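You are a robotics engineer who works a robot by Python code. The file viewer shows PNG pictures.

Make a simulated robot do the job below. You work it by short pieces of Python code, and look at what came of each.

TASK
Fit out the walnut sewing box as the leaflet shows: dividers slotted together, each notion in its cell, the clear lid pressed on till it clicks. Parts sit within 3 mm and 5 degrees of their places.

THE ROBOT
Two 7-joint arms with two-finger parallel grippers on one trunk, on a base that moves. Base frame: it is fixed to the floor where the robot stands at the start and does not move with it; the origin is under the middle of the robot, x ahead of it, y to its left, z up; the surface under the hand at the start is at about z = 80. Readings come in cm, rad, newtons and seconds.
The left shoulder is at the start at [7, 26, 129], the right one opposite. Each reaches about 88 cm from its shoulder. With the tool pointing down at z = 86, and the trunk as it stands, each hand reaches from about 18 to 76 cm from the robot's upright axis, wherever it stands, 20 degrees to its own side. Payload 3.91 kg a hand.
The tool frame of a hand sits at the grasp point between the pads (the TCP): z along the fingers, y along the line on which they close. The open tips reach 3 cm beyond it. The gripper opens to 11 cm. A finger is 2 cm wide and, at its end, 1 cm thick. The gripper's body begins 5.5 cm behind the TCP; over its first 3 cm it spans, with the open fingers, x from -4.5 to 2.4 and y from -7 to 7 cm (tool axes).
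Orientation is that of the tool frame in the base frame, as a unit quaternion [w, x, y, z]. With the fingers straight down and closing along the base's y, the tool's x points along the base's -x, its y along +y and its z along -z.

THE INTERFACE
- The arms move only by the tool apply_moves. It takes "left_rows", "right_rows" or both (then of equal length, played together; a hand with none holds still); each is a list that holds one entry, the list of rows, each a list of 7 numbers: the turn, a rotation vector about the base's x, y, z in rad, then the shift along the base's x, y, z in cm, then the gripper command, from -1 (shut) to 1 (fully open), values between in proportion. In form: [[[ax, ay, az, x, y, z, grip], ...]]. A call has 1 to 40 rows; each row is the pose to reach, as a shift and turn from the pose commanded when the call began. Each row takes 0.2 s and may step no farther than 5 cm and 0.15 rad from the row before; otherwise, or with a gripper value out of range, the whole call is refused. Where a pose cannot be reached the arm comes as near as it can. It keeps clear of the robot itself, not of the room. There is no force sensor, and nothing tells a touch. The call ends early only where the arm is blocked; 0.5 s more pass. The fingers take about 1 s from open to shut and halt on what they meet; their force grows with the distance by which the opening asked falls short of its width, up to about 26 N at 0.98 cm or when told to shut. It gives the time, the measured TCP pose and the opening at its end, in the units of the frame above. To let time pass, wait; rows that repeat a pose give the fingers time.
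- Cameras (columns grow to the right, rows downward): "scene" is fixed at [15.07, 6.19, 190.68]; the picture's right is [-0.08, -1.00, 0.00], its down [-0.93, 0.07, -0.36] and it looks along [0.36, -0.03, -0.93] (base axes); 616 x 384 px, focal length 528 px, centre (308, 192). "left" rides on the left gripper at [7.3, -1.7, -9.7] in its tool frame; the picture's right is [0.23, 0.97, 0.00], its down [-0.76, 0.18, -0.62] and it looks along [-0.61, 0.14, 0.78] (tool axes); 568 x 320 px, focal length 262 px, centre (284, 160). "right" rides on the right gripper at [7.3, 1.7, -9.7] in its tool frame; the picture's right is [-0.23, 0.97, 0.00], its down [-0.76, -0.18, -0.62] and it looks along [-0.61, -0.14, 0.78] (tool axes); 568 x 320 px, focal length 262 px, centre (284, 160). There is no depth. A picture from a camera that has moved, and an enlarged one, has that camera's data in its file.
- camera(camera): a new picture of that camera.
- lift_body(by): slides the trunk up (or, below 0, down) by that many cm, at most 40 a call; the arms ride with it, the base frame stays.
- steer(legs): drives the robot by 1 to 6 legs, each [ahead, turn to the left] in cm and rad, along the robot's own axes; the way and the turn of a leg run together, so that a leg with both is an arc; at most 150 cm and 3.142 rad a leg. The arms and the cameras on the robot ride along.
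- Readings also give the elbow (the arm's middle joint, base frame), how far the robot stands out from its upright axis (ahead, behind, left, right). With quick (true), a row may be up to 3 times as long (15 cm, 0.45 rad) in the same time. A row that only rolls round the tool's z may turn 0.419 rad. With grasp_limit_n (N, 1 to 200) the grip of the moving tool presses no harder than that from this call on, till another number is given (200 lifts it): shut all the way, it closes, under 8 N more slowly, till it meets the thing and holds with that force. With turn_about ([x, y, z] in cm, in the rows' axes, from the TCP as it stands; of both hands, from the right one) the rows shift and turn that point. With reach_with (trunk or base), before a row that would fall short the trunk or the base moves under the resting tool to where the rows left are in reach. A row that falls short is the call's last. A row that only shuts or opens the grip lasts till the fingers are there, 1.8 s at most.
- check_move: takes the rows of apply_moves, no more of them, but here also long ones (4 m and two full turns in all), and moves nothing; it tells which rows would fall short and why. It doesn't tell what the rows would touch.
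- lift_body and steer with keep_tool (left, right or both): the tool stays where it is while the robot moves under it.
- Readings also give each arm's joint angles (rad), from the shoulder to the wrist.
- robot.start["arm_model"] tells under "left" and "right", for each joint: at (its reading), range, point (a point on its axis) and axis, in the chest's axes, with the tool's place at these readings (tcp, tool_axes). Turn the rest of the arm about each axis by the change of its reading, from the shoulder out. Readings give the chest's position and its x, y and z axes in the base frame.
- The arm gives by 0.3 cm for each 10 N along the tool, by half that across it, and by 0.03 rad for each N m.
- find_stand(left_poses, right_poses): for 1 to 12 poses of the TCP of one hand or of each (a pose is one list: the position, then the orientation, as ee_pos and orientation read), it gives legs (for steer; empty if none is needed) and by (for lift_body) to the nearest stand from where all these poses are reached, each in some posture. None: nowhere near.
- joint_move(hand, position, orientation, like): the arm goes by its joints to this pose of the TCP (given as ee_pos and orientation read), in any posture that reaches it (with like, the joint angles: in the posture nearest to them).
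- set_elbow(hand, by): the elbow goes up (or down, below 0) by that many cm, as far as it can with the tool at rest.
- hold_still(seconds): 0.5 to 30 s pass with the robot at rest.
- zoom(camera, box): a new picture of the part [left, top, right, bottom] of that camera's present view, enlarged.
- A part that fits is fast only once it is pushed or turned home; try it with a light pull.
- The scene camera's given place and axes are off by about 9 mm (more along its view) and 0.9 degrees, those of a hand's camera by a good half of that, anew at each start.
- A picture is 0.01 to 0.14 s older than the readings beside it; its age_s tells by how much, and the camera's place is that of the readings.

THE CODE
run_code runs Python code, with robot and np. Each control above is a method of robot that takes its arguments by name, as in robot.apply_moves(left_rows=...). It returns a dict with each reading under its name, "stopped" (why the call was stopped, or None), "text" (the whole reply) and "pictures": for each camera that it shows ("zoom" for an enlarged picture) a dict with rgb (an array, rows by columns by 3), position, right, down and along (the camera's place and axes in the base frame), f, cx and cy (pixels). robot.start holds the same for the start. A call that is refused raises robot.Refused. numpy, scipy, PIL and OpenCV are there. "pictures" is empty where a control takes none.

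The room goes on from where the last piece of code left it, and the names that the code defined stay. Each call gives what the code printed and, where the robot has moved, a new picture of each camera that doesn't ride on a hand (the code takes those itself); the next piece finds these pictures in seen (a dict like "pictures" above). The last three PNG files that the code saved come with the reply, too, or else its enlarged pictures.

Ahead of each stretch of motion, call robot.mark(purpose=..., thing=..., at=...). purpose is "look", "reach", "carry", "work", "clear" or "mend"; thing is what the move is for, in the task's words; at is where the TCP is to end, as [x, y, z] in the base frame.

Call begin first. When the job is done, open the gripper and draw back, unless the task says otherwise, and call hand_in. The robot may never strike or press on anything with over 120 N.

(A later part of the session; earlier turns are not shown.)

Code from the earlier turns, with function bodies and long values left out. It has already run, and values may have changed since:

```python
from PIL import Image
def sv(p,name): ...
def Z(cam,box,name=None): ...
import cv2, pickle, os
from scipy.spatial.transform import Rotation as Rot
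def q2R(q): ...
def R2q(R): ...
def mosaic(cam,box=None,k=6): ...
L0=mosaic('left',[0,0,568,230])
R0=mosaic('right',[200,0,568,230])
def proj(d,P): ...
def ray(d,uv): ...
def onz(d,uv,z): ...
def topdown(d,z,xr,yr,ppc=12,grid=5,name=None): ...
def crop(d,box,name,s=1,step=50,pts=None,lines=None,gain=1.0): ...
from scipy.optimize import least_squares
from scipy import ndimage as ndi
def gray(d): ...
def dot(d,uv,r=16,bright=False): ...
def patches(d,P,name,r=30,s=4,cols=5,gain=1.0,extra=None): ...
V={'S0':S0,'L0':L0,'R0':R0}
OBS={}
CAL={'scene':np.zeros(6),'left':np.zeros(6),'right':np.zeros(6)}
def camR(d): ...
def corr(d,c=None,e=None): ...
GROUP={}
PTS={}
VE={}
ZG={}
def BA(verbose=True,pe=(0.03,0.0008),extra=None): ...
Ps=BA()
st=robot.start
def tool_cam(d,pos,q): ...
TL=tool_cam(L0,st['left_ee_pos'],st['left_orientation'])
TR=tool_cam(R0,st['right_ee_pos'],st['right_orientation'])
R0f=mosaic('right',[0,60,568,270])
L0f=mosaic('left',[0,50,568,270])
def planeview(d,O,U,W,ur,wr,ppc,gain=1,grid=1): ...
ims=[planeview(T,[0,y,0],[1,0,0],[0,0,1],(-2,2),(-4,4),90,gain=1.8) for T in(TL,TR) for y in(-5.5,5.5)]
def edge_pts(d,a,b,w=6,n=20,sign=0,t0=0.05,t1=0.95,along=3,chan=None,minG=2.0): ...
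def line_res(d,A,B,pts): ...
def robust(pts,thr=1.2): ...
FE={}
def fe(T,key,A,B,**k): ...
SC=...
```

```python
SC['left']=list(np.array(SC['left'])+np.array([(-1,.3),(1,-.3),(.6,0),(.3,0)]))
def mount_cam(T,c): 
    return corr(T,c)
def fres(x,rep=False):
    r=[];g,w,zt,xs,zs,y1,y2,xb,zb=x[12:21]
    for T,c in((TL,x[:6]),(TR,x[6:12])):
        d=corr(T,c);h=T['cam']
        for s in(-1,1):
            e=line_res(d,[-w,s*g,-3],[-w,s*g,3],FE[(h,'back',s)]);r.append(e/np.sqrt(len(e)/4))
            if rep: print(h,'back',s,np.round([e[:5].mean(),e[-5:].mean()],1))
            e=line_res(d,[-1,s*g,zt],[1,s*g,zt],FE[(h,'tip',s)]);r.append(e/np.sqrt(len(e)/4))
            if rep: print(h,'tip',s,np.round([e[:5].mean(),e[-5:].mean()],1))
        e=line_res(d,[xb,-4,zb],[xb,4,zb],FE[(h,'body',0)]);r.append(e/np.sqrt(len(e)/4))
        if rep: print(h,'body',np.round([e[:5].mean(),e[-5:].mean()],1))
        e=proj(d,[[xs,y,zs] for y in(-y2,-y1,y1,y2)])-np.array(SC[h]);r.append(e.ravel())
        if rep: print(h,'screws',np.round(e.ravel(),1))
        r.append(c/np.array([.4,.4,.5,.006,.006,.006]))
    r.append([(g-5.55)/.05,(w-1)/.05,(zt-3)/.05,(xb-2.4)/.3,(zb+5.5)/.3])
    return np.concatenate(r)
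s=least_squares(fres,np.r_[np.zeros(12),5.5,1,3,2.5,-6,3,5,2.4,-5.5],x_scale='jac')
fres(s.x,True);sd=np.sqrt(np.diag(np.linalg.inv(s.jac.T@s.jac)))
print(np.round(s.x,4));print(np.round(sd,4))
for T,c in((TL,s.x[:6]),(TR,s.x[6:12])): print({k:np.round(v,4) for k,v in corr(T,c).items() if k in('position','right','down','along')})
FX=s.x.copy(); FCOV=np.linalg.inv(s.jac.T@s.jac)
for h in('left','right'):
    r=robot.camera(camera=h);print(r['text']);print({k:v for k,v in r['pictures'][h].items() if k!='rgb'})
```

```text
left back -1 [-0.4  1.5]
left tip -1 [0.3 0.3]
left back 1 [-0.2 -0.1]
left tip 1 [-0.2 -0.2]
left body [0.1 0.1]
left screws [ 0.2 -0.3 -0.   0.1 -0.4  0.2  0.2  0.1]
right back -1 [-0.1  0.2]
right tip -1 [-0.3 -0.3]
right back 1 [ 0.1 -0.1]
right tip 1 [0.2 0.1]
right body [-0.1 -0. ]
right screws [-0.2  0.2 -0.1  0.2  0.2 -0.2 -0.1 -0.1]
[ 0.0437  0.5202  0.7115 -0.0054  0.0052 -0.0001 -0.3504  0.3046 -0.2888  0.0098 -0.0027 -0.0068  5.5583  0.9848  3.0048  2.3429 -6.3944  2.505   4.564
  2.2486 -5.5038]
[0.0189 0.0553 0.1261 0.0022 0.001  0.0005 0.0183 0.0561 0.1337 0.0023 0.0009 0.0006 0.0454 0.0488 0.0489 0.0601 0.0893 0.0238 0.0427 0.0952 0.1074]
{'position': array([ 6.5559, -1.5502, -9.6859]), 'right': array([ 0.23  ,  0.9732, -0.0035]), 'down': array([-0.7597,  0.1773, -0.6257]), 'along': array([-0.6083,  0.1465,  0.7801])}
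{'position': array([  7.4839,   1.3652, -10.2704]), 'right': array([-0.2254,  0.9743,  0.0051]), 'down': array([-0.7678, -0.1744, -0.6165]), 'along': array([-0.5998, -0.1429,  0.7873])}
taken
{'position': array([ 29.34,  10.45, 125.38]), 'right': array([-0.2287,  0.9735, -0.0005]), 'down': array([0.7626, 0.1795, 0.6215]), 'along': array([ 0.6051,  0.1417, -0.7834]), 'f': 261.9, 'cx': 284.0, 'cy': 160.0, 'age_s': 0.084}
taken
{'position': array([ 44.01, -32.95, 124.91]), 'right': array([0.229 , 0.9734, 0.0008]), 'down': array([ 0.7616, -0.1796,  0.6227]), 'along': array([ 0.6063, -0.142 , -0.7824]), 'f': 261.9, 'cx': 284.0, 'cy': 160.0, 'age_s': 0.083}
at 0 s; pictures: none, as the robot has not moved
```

```python
Wf=np.linalg.cholesky(np.linalg.inv(FCOV[:12,:12]+np.diag(([.02**2]*3+[.0005**2]*3)*2))).T
def fprior(C,E,P,G): return Wf@(np.r_[C['left'],C['right']]-FX[:12])
Ps=BA(extra=fprior,pe=(0.04,0.001))
for k in PTS: print(k,np.round(PTS[k],2),np.round(Ps[k],2))
def boxframe():
    c=np.mean([PTS[k] for k in('BLi','BRi','FLi','FRi')],0)
    v=(PTS['BLi']-PTS['BRi'])+(PTS['FLi']-PTS['FRi'])+(PTS['BLo']-PTS['BRo'])+(PTS['FLo']-PTS['FRo'])
    return c,np.arctan2(-v[0],v[1])
BC,BA_=boxframe();print(BC,np.degrees(BA_))
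def Rz(a): return Rot.from_rotvec([0,0,a]).as_matrix()
def B2W(p): return np.asarray(p,float)@Rz(BA_).T+np.array([BC[0],BC[1],0])
def W2B(p): return (np.asarray(p,float)-np.array([BC[0],BC[1],0]))@Rz(BA_)
for k in PTS: print(k,np.round(W2B(PTS[k]),2))
```

```text
S0 rms 0.14 {}
L0 rms 0.23 {}
R0 rms 0.16 {}
scene [ 0.0346  0.1087 -0.5005 -0.0026 -0.0078  0.0032] +- [0.363  0.3956 0.1869 0.0035 0.0031 0.0011]
left [ 0.0484  0.4933  0.7106 -0.0064  0.005  -0.0002] +- [0.0261 0.0562 0.1192 0.0017 0.001  0.0006]
right [-0.3554  0.2755 -0.2928  0.0086 -0.0024 -0.0066] +- [0.0259 0.0571 0.1258 0.002  0.0009 0.0007]
{'div': (np.float64(83.35), np.float64(0.17)), 'rim': (np.float64(84.06), np.float64(0.19)), 'spool': (np.float64(84.89), np.float64(0.17))}
L0 [ 0.0088  0.0008 -0.0079  0.0002 -0.0002  0.0001]
R0 [-0.0077 -0.0007  0.007   0.      0.0002  0.0002]
BLi [57.09 11.17 84.06] [0.15 0.08 0.19]
BLo [58.11 11.7  84.06] [0.15 0.08 0.19]
BRi [ 50.45 -15.08  84.06] [0.12 0.07 0.19]
BRo [ 51.01 -16.    84.06] [0.12 0.07 0.19]
D1l [65.64 10.59 83.35] [0.16 0.08 0.18]
D1r [62.13 -3.15 83.35] [0.14 0.06 0.18]
D2l [62.44 11.41 83.35] [0.15 0.08 0.18]
D2r [58.94 -2.33 83.35] [0.14 0.06 0.18]
D3l [61.68 -4.91 83.35] [0.14 0.05 0.18]
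D3r [ 58.16 -18.67  83.35] [0.13 0.05 0.18]
D4l [58.48 -4.09 83.35] [0.14 0.06 0.18]
D4r [ 54.96 -17.86  83.35] [0.13 0.05 0.17]
FLi [43.24 14.74 84.06] [0.11 0.08 0.19]
FLo [42.67 15.61 84.06] [0.11 0.08 0.19]
FRi [ 36.51 -11.48  84.06] [0.11 0.07 0.19]
FRo [ 35.6  -12.06  84.06] [0.11 0.07 0.19]
blue [ 55.97 -32.73  84.89] [0.12 0.06 0.17]
green [ 61.85 -22.22  84.89] [0.13 0.05 0.17]
orange [55.24 48.87 84.89] [0.16 0.18 0.17]
purple [67.25  2.36 84.89] [0.15 0.06 0.17]
red [65.38 -2.2  84.89] [0.14 0.05 0.17]
yellow [ 46.13 -23.68  84.89] [0.11 0.06 0.17]
[46.82363176 -0.1652584  84.05599335] -14.319200852316964
BLi [ 7.14 13.52 84.06]
BLo [ 8.   14.29 84.06]
BRi [  7.21 -13.55  84.06]
BRo [  7.98 -14.31  84.06]
D1l [15.58 15.07 83.35]
D1r [15.57  0.89 83.35]
D2l [12.27 15.08 83.35]
D2r [12.27  0.9  83.35]
D3l [15.57 -0.92 83.35]
D3r [ 15.56 -15.13  83.35]
D4l [12.27 -0.92 83.35]
D4r [ 12.26 -15.13  83.35]
FLi [-7.16 13.55 84.06]
FLo [-7.93 14.25 84.06]
FRi [ -7.19 -13.52  84.06]
FRo [ -7.93 -14.3   84.06]
blue [ 16.92 -29.29  84.89]
green [ 20.02 -17.65  84.89]
orange [-3.97 49.59 84.89]
purple [19.17  7.5  84.89]
red [18.48  2.62 84.89]
yellow [  5.14 -22.95  84.89]
at 0 s; pictures: none, as the robot has not moved
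```

```python
def CV(v): return corr(V[v],None,VE.get(v))
def btop(d,z,ur,vr,ppc,gain=1,grid=1,name=None):
    """top view in box frame: right=-v, down=-u ; labels are box coords"""
    us=ur[1]-(np.arange(int((ur[1]-ur[0])*ppc))+.5)/ppc; vs=vr[1]-(np.arange(int((vr[1]-vr[0])*ppc))+.5)/ppc
    U,Vv=np.meshgrid(us,vs,indexing='ij')
    uv=proj(d,B2W(np.stack([U,Vv,np.full_like(U,z)],-1))).astype(np.float32)-.5
    im=cv2.remap(np.asarray(d['rgb']).astype(np.uint8),uv[...,0],uv[...,1],cv2.INTER_CUBIC)
    if gain!=1: im=(255*(im/255.)**(1/gain)).astype(np.uint8)
    if grid:
        for u in np.arange(np.ceil(ur[0]/grid)*grid,ur[1],grid):
            r=int((ur[1]-u)*ppc); cv2.putText(im,'%g'%round(u,2),(2,r+4),0,.4,(255,255,0),1)
            for v in np.arange(np.ceil(vr[0]/grid)*grid,vr[1],grid):
                cv2.drawMarker(im,(int((vr[1]-v)*ppc),r),(255,255,0),cv2.MARKER_CROSS,5,1)
        for v in np.arange(np.ceil(vr[0]/grid)*grid,vr[1],grid): cv2.putText(im,'%g'%round(v,2),(int((vr[1]-v)*ppc)-8,12),0,.4,(255,255,0),1)
    if name: Image.fromarray(im).save(name)
    return im
def bside(d,axis,c,hr,zr,ppc,gain=1,grid=1,name=None):
    """vertical plane; axis='u': plane u=c, horizontal is v (right=-v). axis='v': plane v=c, horizontal is u (right=-u)"""
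    zs=zr[1]-(np.arange(int((zr[1]-zr[0])*ppc))+.5)/ppc; hs=hr[1]-(np.arange(int((hr[1]-hr[0])*ppc))+.5)/ppc
    Zz,H=np.meshgrid(zs,hs,indexing='ij'); C=np.full_like(H,c)
    uv=proj(d,B2W(np.stack([C,H,Zz] if axis=='u' else [H,C,Zz],-1))).astype(np.float32)-.5
    im=cv2.remap(np.asarray(d['rgb']).astype(np.uint8),uv[...,0],uv[...,1],cv2.INTER_CUBIC)
    if gain!=1: im=(255*(im/255.)**(1/gain)).astype(np.uint8)
    if grid:
        for z in np.arange(np.ceil(zr[0]/grid)*grid,zr[1],grid):
            r=int((zr[1]-z)*ppc); cv2.putText(im,'%g'%round(z,2),(2,r+4),0,.4,(255,255,0),1)
            for v in np.arange(np.ceil(hr[0]/grid)*grid,hr[1],grid):
                cv2.drawMarker(im,(int((hr[1]-v)*ppc),r),(255,255,0),cv2.MARKER_CROSS,5,1)
        for v in np.arange(np.ceil(hr[0]/grid)*grid,hr[1],grid): cv2.putText(im,'%g'%round(v,2),(int((hr[1]-v)*ppc)-8,12),0,.4,(255,255,0),1)
    if name: Image.fromarray(im).save(name)
    return im
def vs(ims,name):
    W=max(i.shape[1] for i in ims); Image.fromarray(np.vstack([np.pad(i,((0,3),(0,W-i.shape[1]),(0,0))) for i in ims])).save(name)
def hs(ims,name=None):
    H=max(i.shape[0] for i in ims); o=np.hstack([np.pad(i,((0,H-i.shape[0]),(0,3),(0,0))) for i in ims])
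    if name: Image.fromarray(o).save(name)
    return o
vs([bside(CV('L0'),'u',7.18,(-1,14.5),(79.5,85),90,gain=1.8),bside(CV('S0'),'u',7.18,(-6,9.5),(79.5,85),90,gain=1.8)],'a.png')
vs([bside(CV('L0'),'u',11.9,(0,16),(79.5,84.5),90,gain=1.3),bside(CV('S0'),'u',11.9,(-16,0),(79.5,84.5),90,gain=1.3)],'b.png')
vs([btop(CV('L0'),83.35,(-9,17),(-16,16),45,gain=1.3)],'c.png')
```

```text
at 0 s; pictures: a.png, b.png, c.png
```

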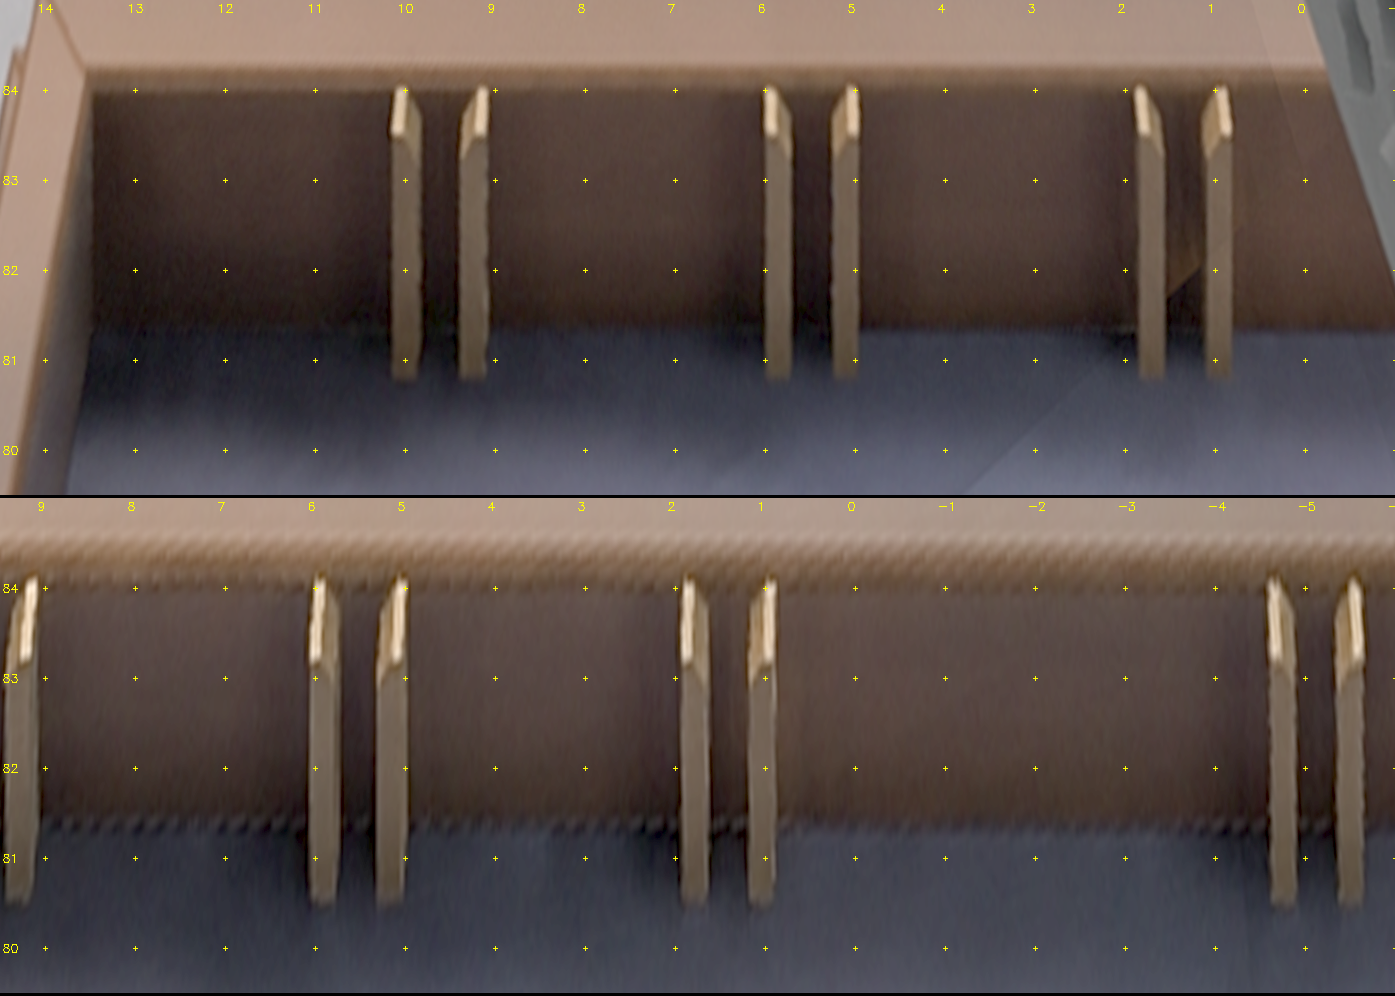

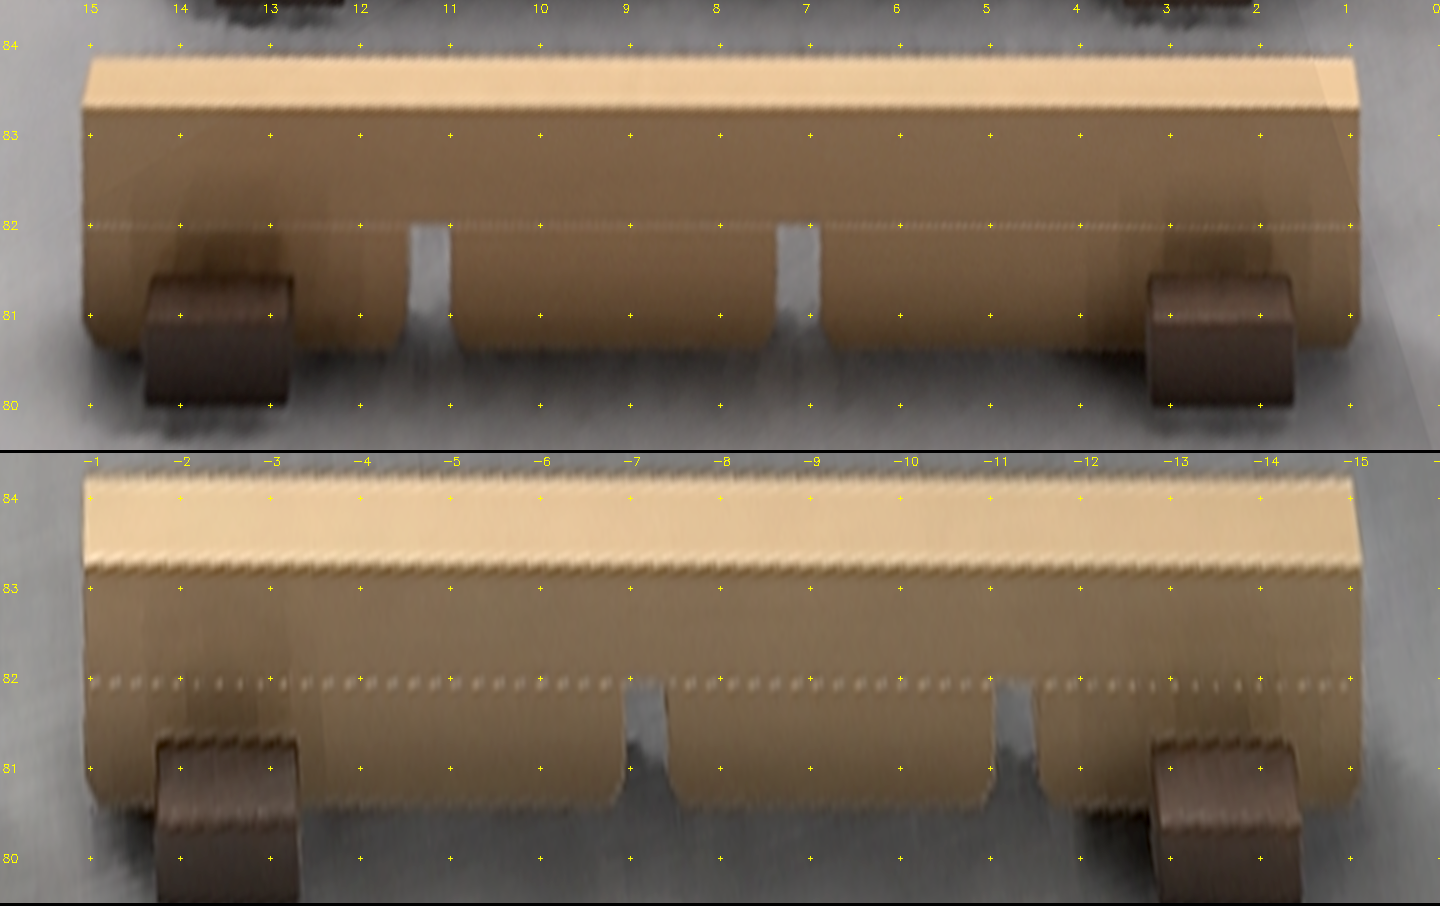

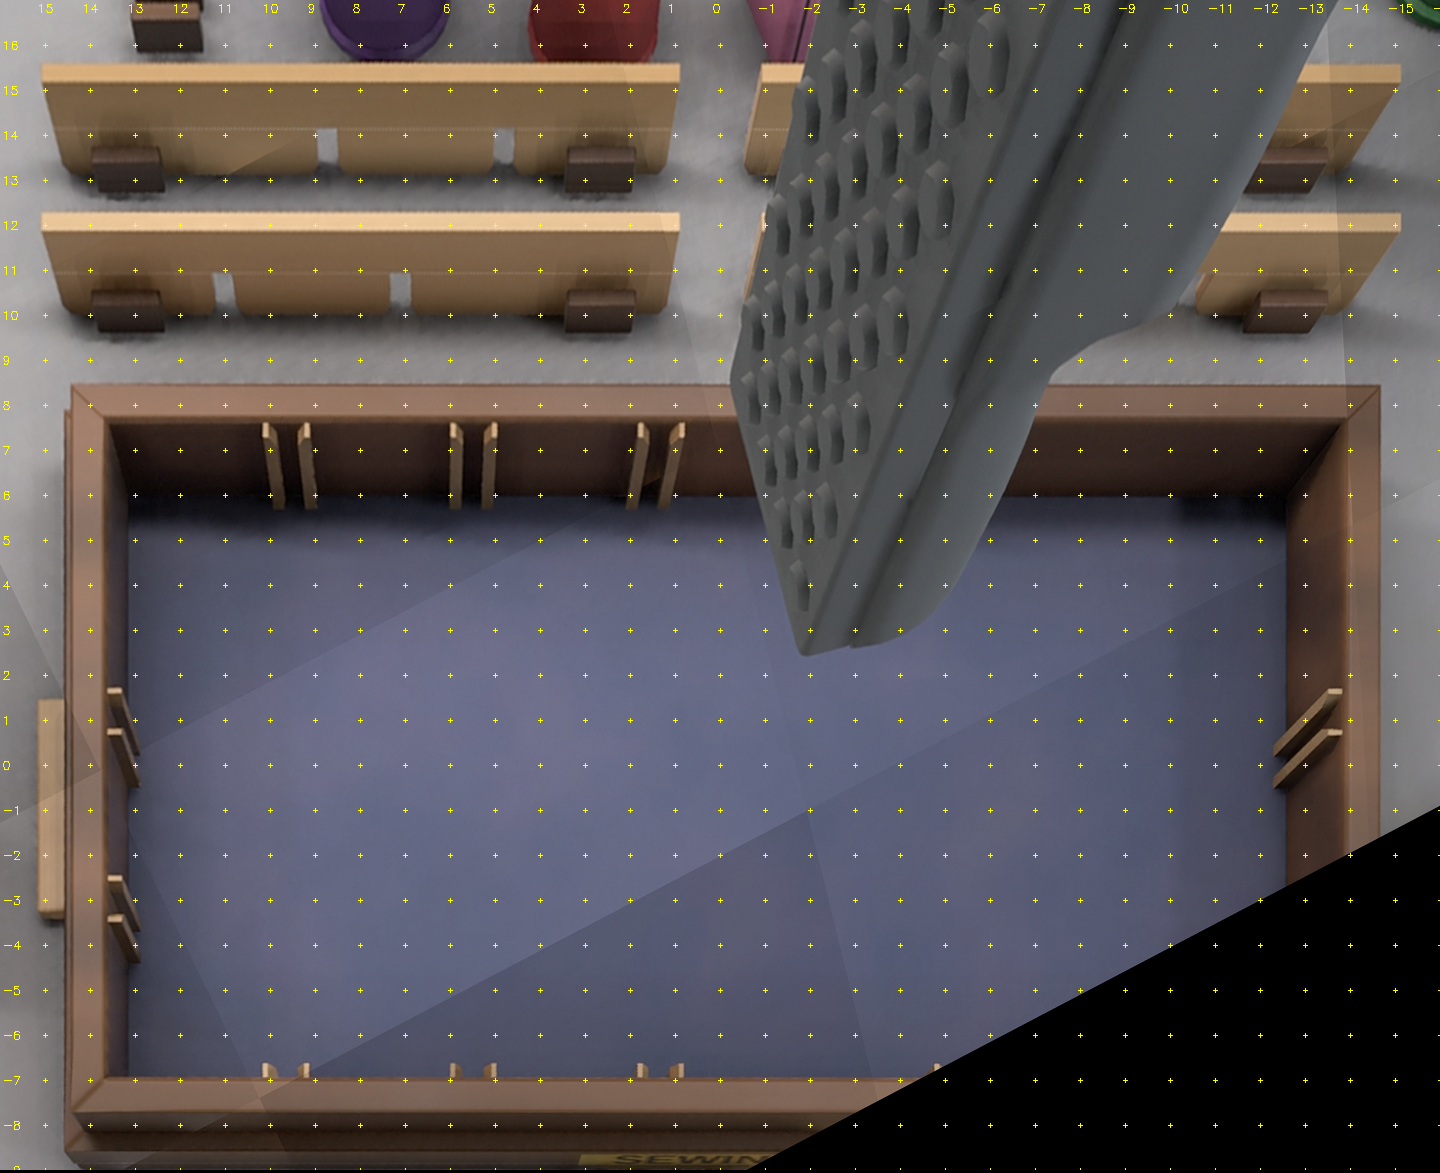

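```python
vs([btop(CV('L0'),83.32,(-10,30),(12,60),28,gain=1.2,grid=2)],'a.png')
vs([btop(CV('S0'),83.32,(-10,30),(12,60),28,gain=1.2,grid=2)],'b.png')
```

```text
at 0 s; pictures: a.png, b.png
```

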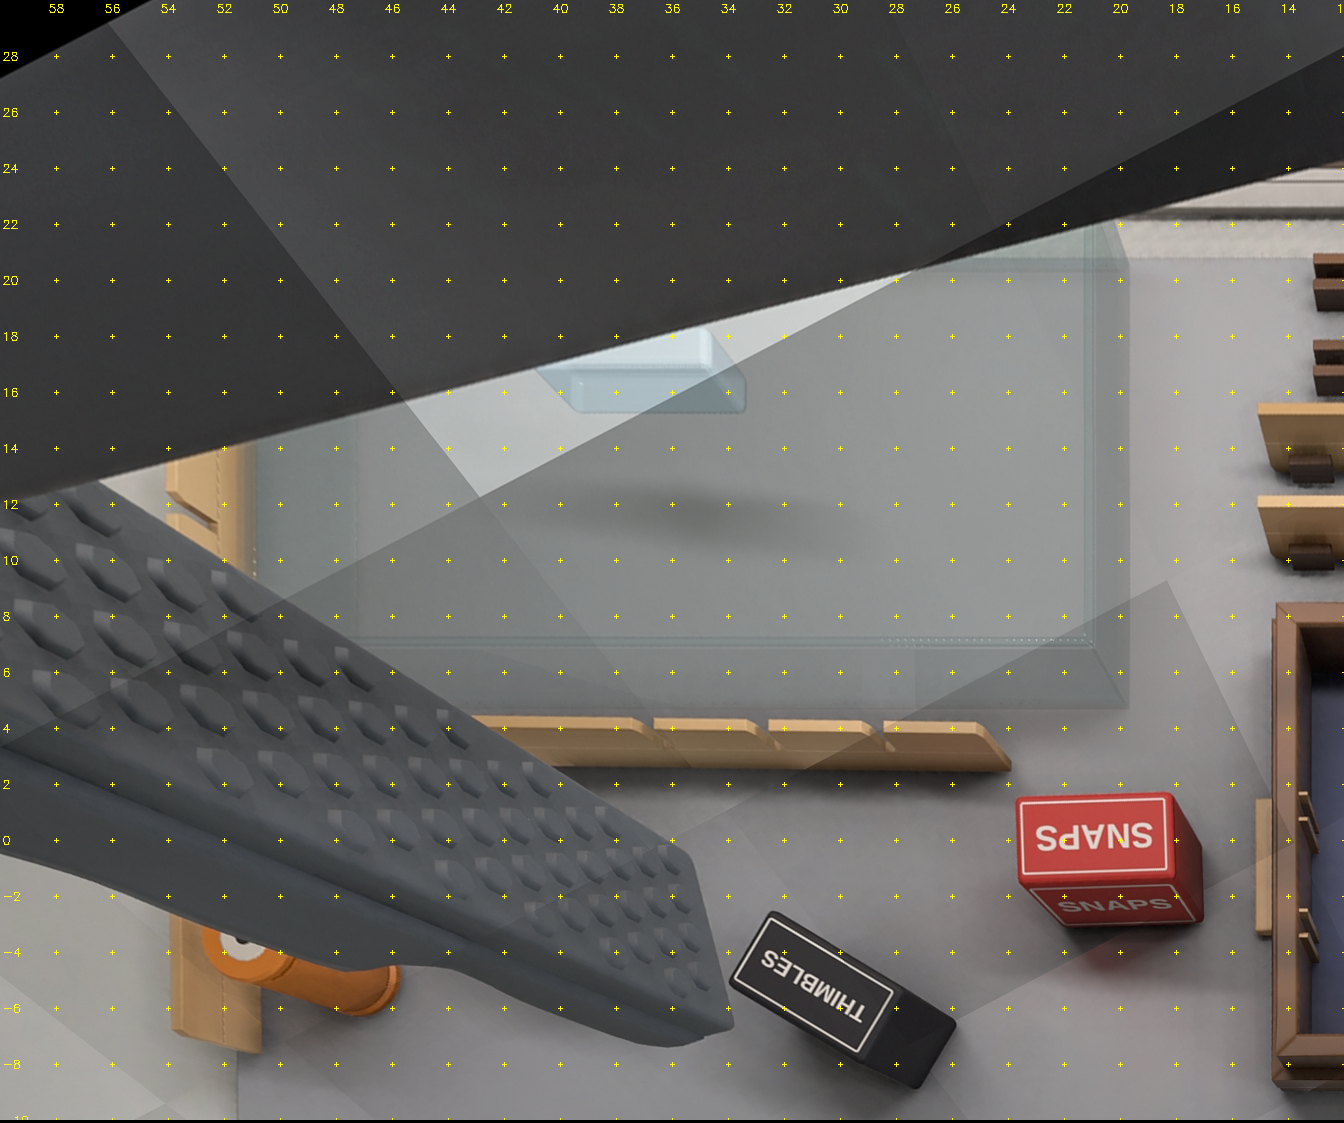

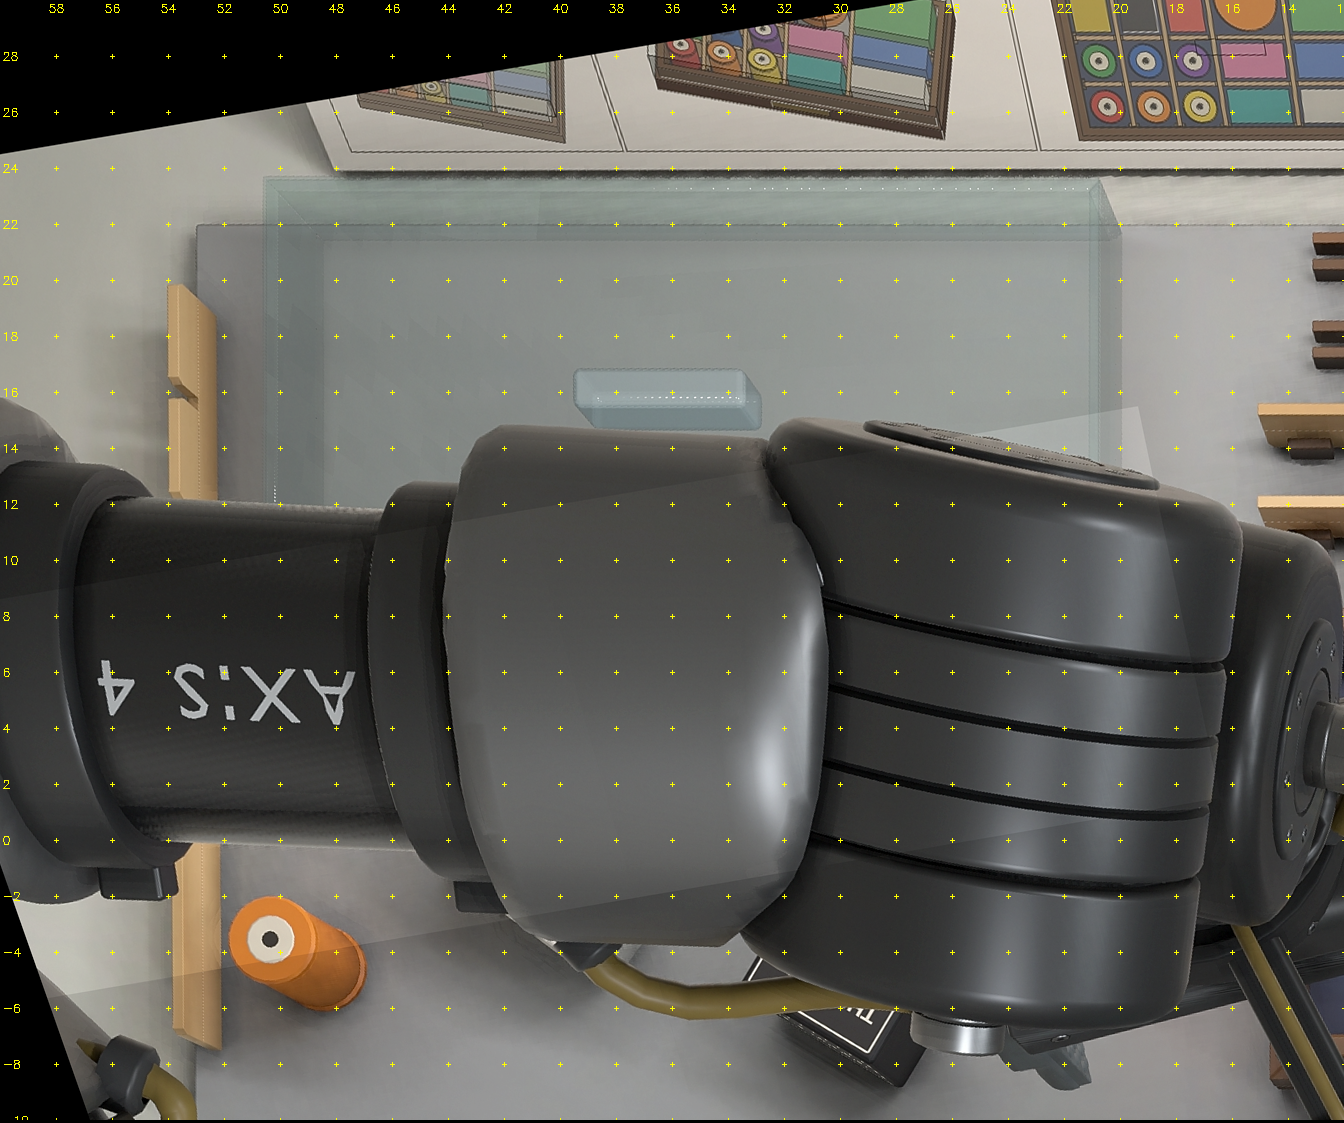

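```python
TLc=corr(TL,CAL['left']);TRc=corr(TR,CAL['right'])
hs([planeview(TLc,[1,0,0],[0,1,0],[0,0,1],(-9,-4.5),(-5,4),90,gain=1.8,grid=.5),planeview(TRc,[1,0,0],[0,1,0],[0,0,1],(4.5,9),(-5,4),90,gain=1.8,grid=.5)],'a.png')
def tri(obs):
    A=np.zeros((3,3));b=np.zeros(3)
    for d,uv in obs:
        r=ray(d,np.asarray(uv,float));r=r/np.linalg.norm(r);M=np.eye(3)-np.outer(r,r);A+=M;b+=M@d['position']
    p=np.linalg.solve(A,b);return p,[np.round(proj(d,p)-uv,1) for d,uv in obs]
def reb(d,u,v,z0,z): return W2B(onz(d,proj(d,B2W([u,v,z0])),z))
print('lid bottom FR',reb(CV('L0'),4.7,19.7,83.32,80.62),'BR',reb(CV('L0'),20.4,19.7,83.32,80.62),reb(CV('S0'),21.5,20,83.32,80.62))
for z in(85,85.5,86,86.5): print(z,'top FR',reb(CV('L0'),6.9,20.9,83.32,z),'top BR',reb(CV('S0'),23.65,20.6,83.32,z),'BL',reb(CV('S0'),23.7,50.55,83.32,z))
p,e=tri([(CV('S0'),proj(CV('S0'),B2W([16.8,33.45,83.32]))),(CV('L0'),proj(CV('L0'),B2W([18.3,34.65,83.32])))]);print('handle top BR',W2B(p),e)
R_DOWN=np.array([[-1,0,0],[0,1,0],[0,0,-1.]])
def Rt(psi): return Rz(np.radians(psi))@R_DOWN
CMD={h:(np.array(st[h+'_ee_pos']),q2R(st[h+'_orientation'])) for h in('left','right')}
def chk(h,wps):
    p0,R0=CMD[h];rows=[]
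    for p,psi in wps: rows.append(list(Rot.from_matrix(Rt(psi)@R0.T).as_rotvec())+list(np.array(p)-p0)+[1])
    r=robot.check_move(**{h+'_rows':[rows]});return r
a=np.degrees(BA_)
r=chk('left',[(B2W([4.1,38.3,97]),90+a),(B2W([4.1,38.3,85]),90+a),(B2W([4.1,38.3,95]),90+a),(B2W([2,19,97]),180+a),(B2W([.85,0,92]),270+a),(B2W([.85,0,85.6]),270+a)]);print(r)
```

```text
lid bottom FR [ 6.22082063 20.55969694 80.62      ] BR [22.93488907 20.55969694 80.62      ] [22.85538821 20.54551195 80.62      ]
85 top FR [ 5.8652946 20.31685   85.       ] top BR [22.77313727 20.25121869 85.        ] BL [22.82235797 49.73441567 85.        ]
85.5 top FR [ 5.55734656 20.14329346 85.5       ] top BR [22.51216622 20.14741473 85.5       ] BL [22.56115498 49.49168224 85.5       ]
86 top FR [ 5.24939853 19.96973691 86.        ] top BR [22.25119517 20.04361077 86.        ] BL [22.29995199 49.24894881 86.        ]
86.5 top FR [ 4.94145049 19.79618036 86.5       ] top BR [21.99022412 19.93980681 86.5       ] BL [22.03874901 49.00621538 86.5       ]
handle top BR [15.2156912  32.31206059 86.78585408] [array([ 0.2, -0.1]), array([ 0.2, -0. ])]
{'stopped': None, 'text': 'left hand would fall short: row 5, 6 (row 5: joint 3, 7 at its end (1 is at the shoulder); short by 7.2 cm and 1.745 rad; another posture of the arm reaches the last pose; with reach_with the robot looks for a place from which the rows are in reach)', 'left hand would fall short': 'row 5, 6 (row 5: joint 3, 7 at its end (1 is at the shoulder); short by 7.2 cm and 1.745 rad; another posture of the arm reaches the last pose; with reach_with the robot looks for a place from which the rows are in reach)', 'pictures': {}}
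at 0 s; pictures: scene, a.png
```

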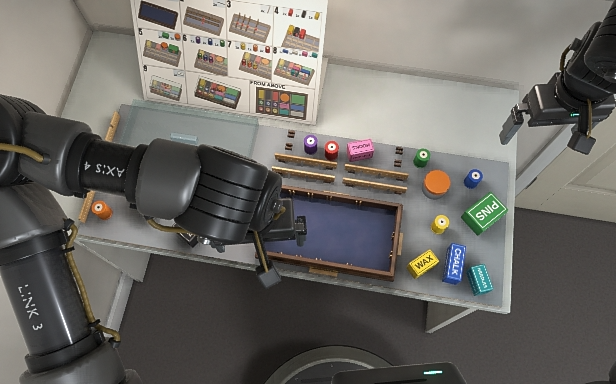

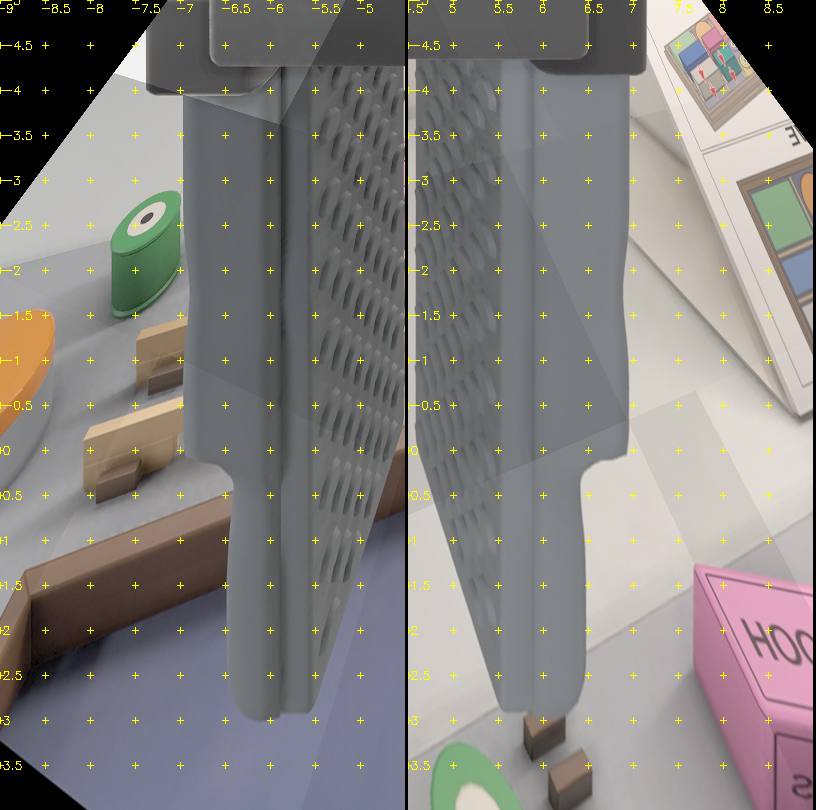

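```python
PSI={'left':0.,'right':0.}
def chk(h,wps):
    p0,R0=CMD[h];rows=[]
    for p,psi in wps: rows.append([0,0,np.radians(psi-PSI[h])]+list(np.array(p)-p0)+[1])
    r=robot.check_move(**{h+'_rows':[rows]});return r['text']
print(chk('left',[(B2W([4.1,38.3,97]),90+a),(B2W([4.1,38.3,85]),90+a),(B2W([4.1,38.3,95]),90+a),(B2W([2,19,97]),180+a),(B2W([.85,0,92]),270+a),(B2W([.85,0,85.6]),270+a),(B2W([.85,0,95]),270+a),(B2W([6.6,53.7,95]),180+a),(B2W([6.6,53.7,85]),180+a),(B2W([6.6,53.7,95]),180+a),(B2W([-3.25,0,95]),270+a),(B2W([-3.25,0,85.6]),270+a)]))
print(chk('left',[(B2W([6.6,53.7,95]),a),(B2W([6.6,53.7,85]),a),(B2W([6.6,53.7,95]),a),(B2W([-3.25,0,95]),90+a)]))
AM=st['arm_model']
def fk(h,q):
    m=AM[h];R=np.eye(3);t=np.zeros(3);pts=[]
    for i in range(7):
        p=np.array(m['point'][i]);ax=np.array(m['axis'][i]);ax=ax/np.linalg.norm(ax)
        pts.append(R@p+t)
        Ri=Rot.from_rotvec(ax*(q[i]-m['at'][i])).as_matrix()
        t=t+R@(p-Ri@p);R=R@Ri
    return R@np.array(m['tcp'])+t,R@np.array(m['tool_axes']).T,np.array(pts)
print(fk('left',AM['left']['at']))
```

```text
left hand would fall short: row 9, 10, 11 (row 9: joint 3 at its end (1 is at the shoulder); short by 10.1 cm and 0.0 rad; another posture of the arm reaches the last pose; with reach_with the robot looks for a place from which the rows are in reach)
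left hand would fall short: row 1, 2, 3, 4 (row 1: joint 7 at its end (1 is at the shoulder); short by 43.8 cm and 0.209 rad; another posture of the arm reaches the last pose; with reach_with the robot looks for a place from which the rows are in reach)
(array([ 36.7 ,  12.26, -13.38]), array([[-1.    , -0.0009,  0.0004],
       [-0.0009,  1.    ,  0.    ],
       [-0.0004,  0.    , -1.    ]]), array([[ 6.98, 18.79,  0.01],
       [ 6.98, 26.03,  0.01],
       [16.66, 29.9 ,  4.5 ],
       [40.19, 36.03, 15.45],
       [33.99, 13.61, 12.76],
       [36.69, 12.26,  5.62],
       [36.69, 12.26,  0.12]]))
at 0 s; pictures: scene
```

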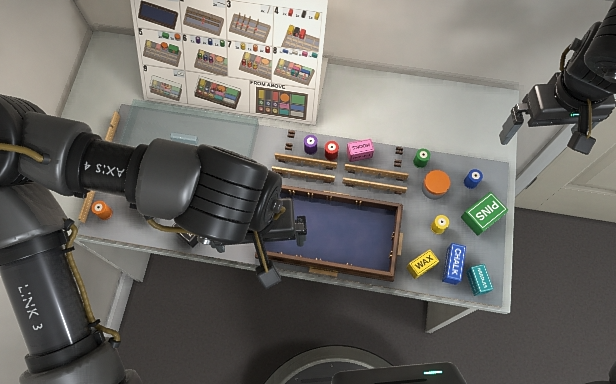

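```python
CH=np.array([0.07,0,128.95])
def ik(h,p,R,q0,fix=None,ch=CH,wreg=0.01):
    rg=np.array(AM[h]['range'])
    def f(q):
        t,Rr,_=fk(h,q)
        r=[t+ch-p,20*Rot.from_matrix(Rr@R.T).as_rotvec(),wreg*(q-q0)]
        if fix is not None: r.append([20*(q[fix[0]]-fix[1])])
        return np.concatenate(r)
    s=least_squares(f,np.clip(q0,rg[:,0]+1e-3,rg[:,1]-1e-3),bounds=(rg[:,0],rg[:,1]),max_nfev=60)
    return s.x,np.linalg.norm(s.fun[:6])
rng=np.random.default_rng(0)
def sols(h,p,psi,n=30,ch=CH):
    rg=np.array(AM[h]['range']);out=[]
    for i in range(n):
        q0=rng.uniform(rg[:,0],rg[:,1]);q,e=ik(h,p,Rt(psi),q0,ch=ch,wreg=1e-3)
        if e<0.05: out.append(q)
    return sorted(out,key=lambda q:q[2])
for nm,p,psi in(('A',B2W([4.1,38.3,85]),90+a),('B',B2W([6.6,53.7,85]),180+a),('box',B2W([.85,0,85.6]),270+a)):
    print(nm,np.round(p,1))
    for q in sols('left',p,psi,40)[::2]: print(np.round(q,2),np.round(fk('left',q)[2][3]+CH,0))
```

```text
A [60.3 35.9 85. ]
[ 1.4   0.54 -1.95  1.06 -1.09  0.09 -2.82] [ 40.  43. 122.]
[ 1.27  0.55 -1.59  0.97 -1.28 -0.11 -2.99] [ 39.  43. 119.]
[ 1.25  0.55 -1.55  0.96 -1.29 -0.13 -3.  ] [ 39.  43. 118.]
[ 0.66  0.16 -0.2   1.08  1.02 -1.86  0.38] [ 33.  31. 101.]
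[ 0.57  0.11  0.12  1.25  0.09 -1.83  1.07] [30. 30. 99.]
[ 0.77  0.12  0.53  0.87 -1.45 -1.85  2.3 ] [ 35.  32. 104.]
[ 1.17 -0.19  1.29  0.87  1.45 -0.42 -0.85] [ 42.  22. 115.]
[ 1.58 -0.08  2.46  1.17  0.73  0.32 -1.48] [ 45.  25. 127.]
B [66.5 50.2 85. ]
[ 1.07  0.38  0.13  0.21 -0.25 -1.31  2.74] [ 39.  40. 115.]
[ 1.05  0.37  0.14  0.24 -0.23 -1.33  2.72] [ 39.  40. 114.]
[ 1.03  0.32  0.22  0.31  0.14 -1.37  2.37] [ 39.  38. 113.]
[ 1.06  0.31  0.23  0.25  0.22 -1.33  2.3 ] [ 40.  38. 114.]
[ 1.07  0.31  0.23  0.24  0.23 -1.32  2.28] [ 40.  38. 114.]
[ 1.08  0.31  0.23  0.22  0.24 -1.31  2.28] [ 40.  38. 115.]
[ 1.1   0.32  0.23  0.17  0.25 -1.29  2.27] [ 40.  38. 115.]
box [47.6 -0.4 85.6]
[ 1.37 -0.05 -1.89  1.37 -1.23 -0.14  1.18] [ 44.  21. 120.]
[ 1.3  -0.03 -1.77  1.34 -1.33 -0.22  1.13] [ 43.  22. 118.]
[ 1.2  -0.02 -1.58  1.3  -1.47 -0.36  1.06] [ 42.  22. 115.]
[ 0.5  -0.13 -0.89  1.47  0.79 -2.01 -1.7 ] [27. 19. 97.]
[ 0.47 -0.14 -0.84  1.48  0.68 -1.99 -1.64] [26. 18. 97.]
[ 0.45 -0.15 -0.79  1.5   0.57 -1.98 -1.57] [25. 18. 97.]
[ 0.35 -0.27 -0.42  1.52 -0.25 -1.96 -1.1 ] [22. 15. 96.]
[ 0.34 -0.29 -0.37  1.51 -0.35 -1.96 -1.04] [22. 14. 96.]
at 0 s; pictures: none, as the robot has not moved
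```

```python
def branch(h,p,psi,ch):
    out=[];q0=np.array(AM[h]['at']);q0[6]=0
    for q3 in np.arange(-2.5,-0.9,0.15):
        q,e=ik(h,p,Rt(psi),q0,fix=(2,q3),ch=ch,wreg=1e-3)
        if e<0.05 and abs(q[2]-q3)<.02: out.append(q)
    return out
KP=[('left','A',[4.1,38.3,85],90),('left','B',[6.6,53.7,85],180),('left','Bup',[6.6,53.7,94],180),('left','box',[.85,0,85.6],270),('left','boxup',[.85,0,96],270),('left','lid',[14.5,35,88],90),('left','D1',[15.4,8,85],270),('left','purple',[19,7.5,87],180),
('right','box',[0,0,86],180),('right','c1',[4,11.6,87],90),('right','green',[20,-17.6,87],180),('right','needles',[-5,-33,87],180),('right','red',[18.5,2.6,87],180)]
for dz in(0,-8,-16):
    print('trunk',dz)
    for h,nm,p,ps in KP:
        ch=CH+[0,0,dz];b=branch(h,B2W(p),ps+a,ch)
        print('  ',h,nm,len(b),*([np.round(b[len(b)//2],2),np.round(fk(h,b[len(b)//2])[2][3]+ch)] if b else []))
```

```text
trunk 0
   left A 7 [ 1.44  0.53 -2.05  1.08 -1.03  0.14 -2.77] [ 41.  43. 123.]
   left B 0
   left Bup 0
   left box 7 [ 1.45 -0.09 -2.05  1.41 -1.09 -0.04  1.26] [ 44.  20. 123.]
   left boxup 6 [ 1.72 -0.07 -2.05  1.61 -1.08  0.13  1.43] [ 44.  21. 133.]
   left lid 0
   left D1 1 [ 1.38 -0.31 -2.5   0.47 -0.91  0.63  0.84] [ 41.  13. 120.]
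   left purple 0
   right box 7 [ 1.47 -0.07 -2.05  1.47 -1.09 -0.06  0.22] [ 44. -21. 124.]
   right c1 0
   right green 9 [ 1.42  0.29 -1.9   1.02 -1.18  0.06 -0.55] [ 44. -34. 122.]
   right needles 7 [ 1.4   0.85 -2.05  2.25 -1.14 -0.46  0.01] [ 33. -53. 123.]
   right red 0
trunk -8
   left A 7 [ 1.6   0.59 -2.05  1.24 -1.14  0.17 -2.7 ] [ 40.  45. 121.]
   left B 0
   left Bup 0
   left box 6 [ 1.66 -0.08 -2.05  1.57 -1.08  0.09  1.4 ] [ 45.  20. 123.]
   left boxup 6 [ 1.93 -0.07 -2.05  1.7  -1.03  0.3   1.51] [ 43.  21. 133.]
   left lid 2 [ 1.59  0.16 -2.35  0.56 -1.11  0.65 -2.84] [ 45.  30. 120.]
   left D1 7 [ 1.5  -0.22 -2.05  0.57 -1.25  0.35  0.61] [ 43.  15. 117.]
   left purple 0
   right box 6 [ 1.67 -0.06 -2.05  1.63 -1.08  0.08  0.36] [ 45. -21. 123.]
   right c1 3 [ 1.54 -0.38 -1.9   0.84 -1.31  0.19  1.5 ] [ 41.  -9. 119.]
   right green 7 [ 1.64  0.32 -2.05  1.22 -1.16  0.21 -0.39] [ 44. -35. 122.]
   right needles 6 [ 1.64  0.86 -2.05  2.43 -1.25 -0.29  0.19] [ 34. -53. 121.]
   right red 1 [ 1.61 -0.31 -2.5   0.63 -0.92  0.74 -0.14] [ 43. -13. 120.]
trunk -16
   left A 6 [ 1.77  0.61 -2.05  1.33 -1.25  0.24 -2.67] [ 39.  45. 118.]
   left B 0
   left Bup 0
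   left box 6 [ 1.87 -0.07 -2.05  1.68 -1.04  0.25  1.49] [ 43.  21. 123.]
   left boxup 6 [ 2.13 -0.06 -2.05  1.72 -0.98  0.48  1.53] [ 40.  21. 132.]
   left lid 2 [ 1.75  0.18 -2.35  0.66 -1.21  0.69 -2.85] [ 44.  31. 117.]
   left D1 5 [ 1.74 -0.17 -2.2   0.86 -1.15  0.54  0.84] [ 44.  17. 117.]
   left purple 0
   right box 6 [ 1.89 -0.05 -2.05  1.73 -1.04  0.24  0.45] [ 43. -21. 123.]
   right c1 4 [ 1.73 -0.35 -1.9   0.97 -1.33  0.34  1.59] [ 41. -10. 117.]
   right green 6 [ 1.8   0.33 -2.05  1.3  -1.23  0.31 -0.35] [ 43. -36. 120.]
   right needles 0
   right red 2 [ 1.74 -0.28 -2.35  0.66 -1.13  0.74 -0.27] [ 43. -13. 117.]
at 0 s; pictures: none, as the robot has not moved
```

```python
def ikfast(h,p,R,q0,q3=None,iters=25):
    m=AM[h];rg=np.array(m['range']);q=np.array(q0,float)
    if q3 is not None:q[2]=q3
    P=np.array(m['point']);AX=np.array(m['axis']);AX=AX/np.linalg.norm(AX,axis=1,keepdims=True)
    for it in range(iters):
        Rr=np.eye(3);t=np.zeros(3);ps=[];axs=[]
        for i in range(7):
            ps.append(Rr@P[i]+t);axs.append(Rr@AX[i]);Ri=cv2.Rodrigues(AX[i]*(q[i]-m['at'][i]))[0]
            t=t+Rr@(P[i]-Ri@P[i]);Rr=Rr@Ri
        tcp=Rr@np.array(m['tcp'])+t;Rn=Rr@np.array(m['tool_axes']).T
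        e=np.r_[p-tcp,20*Rot.from_matrix(R@Rn.T).as_rotvec()]
        if np.linalg.norm(e)<.02: break
        ps=np.array(ps);axs=np.array(axs);J=np.vstack([np.cross(axs,tcp-ps).T,20*axs.T])
        if q3 is not None:J[:,2]=0
        dq=J.T@np.linalg.solve(J@J.T+1.0*np.eye(6),e);dq*=min(1,.5/np.abs(dq).max());q=q+dq
    q[6]=(q[6]+np.pi)%(2*np.pi)-np.pi
    return q,np.linalg.norm(e),np.min(np.minimum(q-rg[:,0],rg[:,1]-q)[:6])
def margin(h,pw,psi,stand):
    x,y,hd,dz=stand;p=Rz(-hd)@(np.array(pw)-[x,y,0])-CH-[0,0,dz];R=Rz(-hd)@Rt(psi)
    best=(-1,None)
    for q3 in(-2.35,-2.15,-1.95,-1.75,-1.5):
        q0=np.array([1.7,.3,q3,1.4,-1.1,.2,0]);q0[6]=np.radians(psi-180-np.degrees(hd))*(1 if h=='left' else -1)
        q,e,mg=ikfast(h,p,R,q0,q3)
        if e<.05 and q[3]>0: 
            mg=min(mg,(q[3]-.45))
            if mg>best[0]:best=(mg,q)
    return best
KP=[('left','A',[4.1,38.3,85],90),('left','B',[6.6,53.7,85],180),('left','Bup',[6.6,53.7,94],180),('left','box',[-3.25,0,96],270),('left','lid',[14.5,35,88],180),('left','purple',[19,7.5,92],180),('left','c5',[-5.3,-9.4,90],180),('left','thim',[-5,29,90],180),
('right','c1',[4,11.6,92],180),('right','green',[20,-17.6,92],180),('right','needles',[-5,-33,87],180),('right','needlesup',[-5,-33,94],180),('right','wax',[-3.5,-20,92],180),('right','pink',[18.5,-5,92],180)]
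print([k[1] for k in KP])
for ah in(7,10,13):
  for hd in(-.12,0,.12):
    for dz in(0,-8):
        stand=(ah*np.cos(hd/2),ah*np.sin(hd/2),hd,dz)
        print(ah,hd,dz,np.round([margin(h,B2W(p),ps+a,stand)[0] for h,nm,p,ps in KP],2))
```

```text
['A', 'B', 'Bup', 'box', 'lid', 'purple', 'c5', 'thim', 'c1', 'green', 'needles', 'needlesup', 'wax', 'pink']
7 -0.12 0 [ 0.42  0.42  0.34  0.37  0.42  0.42  0.21  0.36 -0.07  0.42  0.15 -0.02  0.2   0.3 ]
7 -0.12 -8 [ 0.38  0.36  0.22  0.29  0.35  0.39  0.18  0.22 -0.05  0.41 -0.04 -0.15  0.08  0.32]
7 0 0 [ 0.42  0.37  0.35  0.29  0.42  0.26  0.09  0.41  0.09  0.42  0.08 -0.11  0.1   0.42]
7 0 -8 [ 0.4   0.36  0.22  0.34  0.36  0.29  0.08  0.33  0.1   0.38 -0.14 -0.27 -0.04  0.42]
7 0.12 0 [ 0.42  0.14  0.32  0.21  0.34 -0.   -0.02  0.42  0.25  0.42  0.02 -0.19 -0.    0.42]
7 0.12 -8 [ 0.42  0.31  0.22  0.21  0.34  0.05  0.01  0.39  0.26  0.35 -0.22 -0.38 -0.16  0.41]
10 -0.12 0 [ 0.42  0.44  0.34  0.29  0.42  0.42  0.17  0.26 -0.04  0.42  0.07 -0.11  0.12  0.34]
10 -0.12 -8 [ 0.36  0.36  0.22  0.2   0.36  0.42  0.13  0.12 -0.03  0.42 -0.13 -0.26 -0.01  0.35]
10 0 0 [ 0.42  0.42  0.36  0.29  0.42  0.31  0.06  0.36  0.1   0.42  0.01 -0.21  0.01  0.42]
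10 0 -8 [ 0.39  0.37  0.22  0.3   0.37  0.33  0.07  0.22  0.1   0.39 -0.23 -0.38 -0.13  0.42]
10 0.12 0 [ 0.42  0.4   0.36  0.18  0.42  0.11 -0.05  0.42  0.25  0.42 -0.04 -0.29 -0.09  0.42]
10 0.12 -8 [ 0.42  0.37  0.23  0.2   0.37  0.15 -0.03  0.33  0.26  0.34 -0.32 -0.52 -0.26  0.42]
13 -0.12 0 [ 0.42  0.45  0.33  0.21  0.42  0.42  0.12  0.17 -0.03  0.42  0.   -0.21  0.03  0.36]
13 -0.12 -8 [ 0.35  0.35  0.22  0.13  0.35  0.42  0.07  0.01 -0.03  0.42 -0.24 -0.38 -0.1   0.37]
13 0 0 [ 0.42  0.42  0.36  0.25  0.42  0.34  0.02  0.26  0.09  0.42 -0.06 -0.32 -0.07  0.42]
13 0 -8 [ 0.38  0.38  0.22  0.24  0.38  0.35  0.03  0.11  0.09  0.39 -0.35 -0.55 -0.23  0.42]
13 0.12 0 [ 0.42  0.42  0.37  0.14  0.42  0.18 -0.09  0.36  0.24  0.41 -0.1  -0.67 -0.19  0.42]
13 0.12 -8 [ 0.41  0.39  0.24  0.19  0.39  0.2  -0.07  0.22  0.24  0.34 -1.   -1.   -0.37  0.42]
at 0 s; pictures: none, as the robot has not moved
```

```python
Z('scene',[180,240,560,384],'a.png');Z('scene',[0,200,260,384],'b.png');
for h in('left','right'): print(robot.find_stand(**{h+'_poses':[list(B2W(p))+R2q(Rt(ps+a)) for hh,nm,p,ps in KP if hh==h]})['text'])
```

```text
legs: [[15.0, 0.0]]
by: 0.0
legs: [[0.0, 0.785], [10.61, 0.0], [0.0, -0.785]]
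by: 0.0
at 0 s; pictures: scene, a.png, b.png
```

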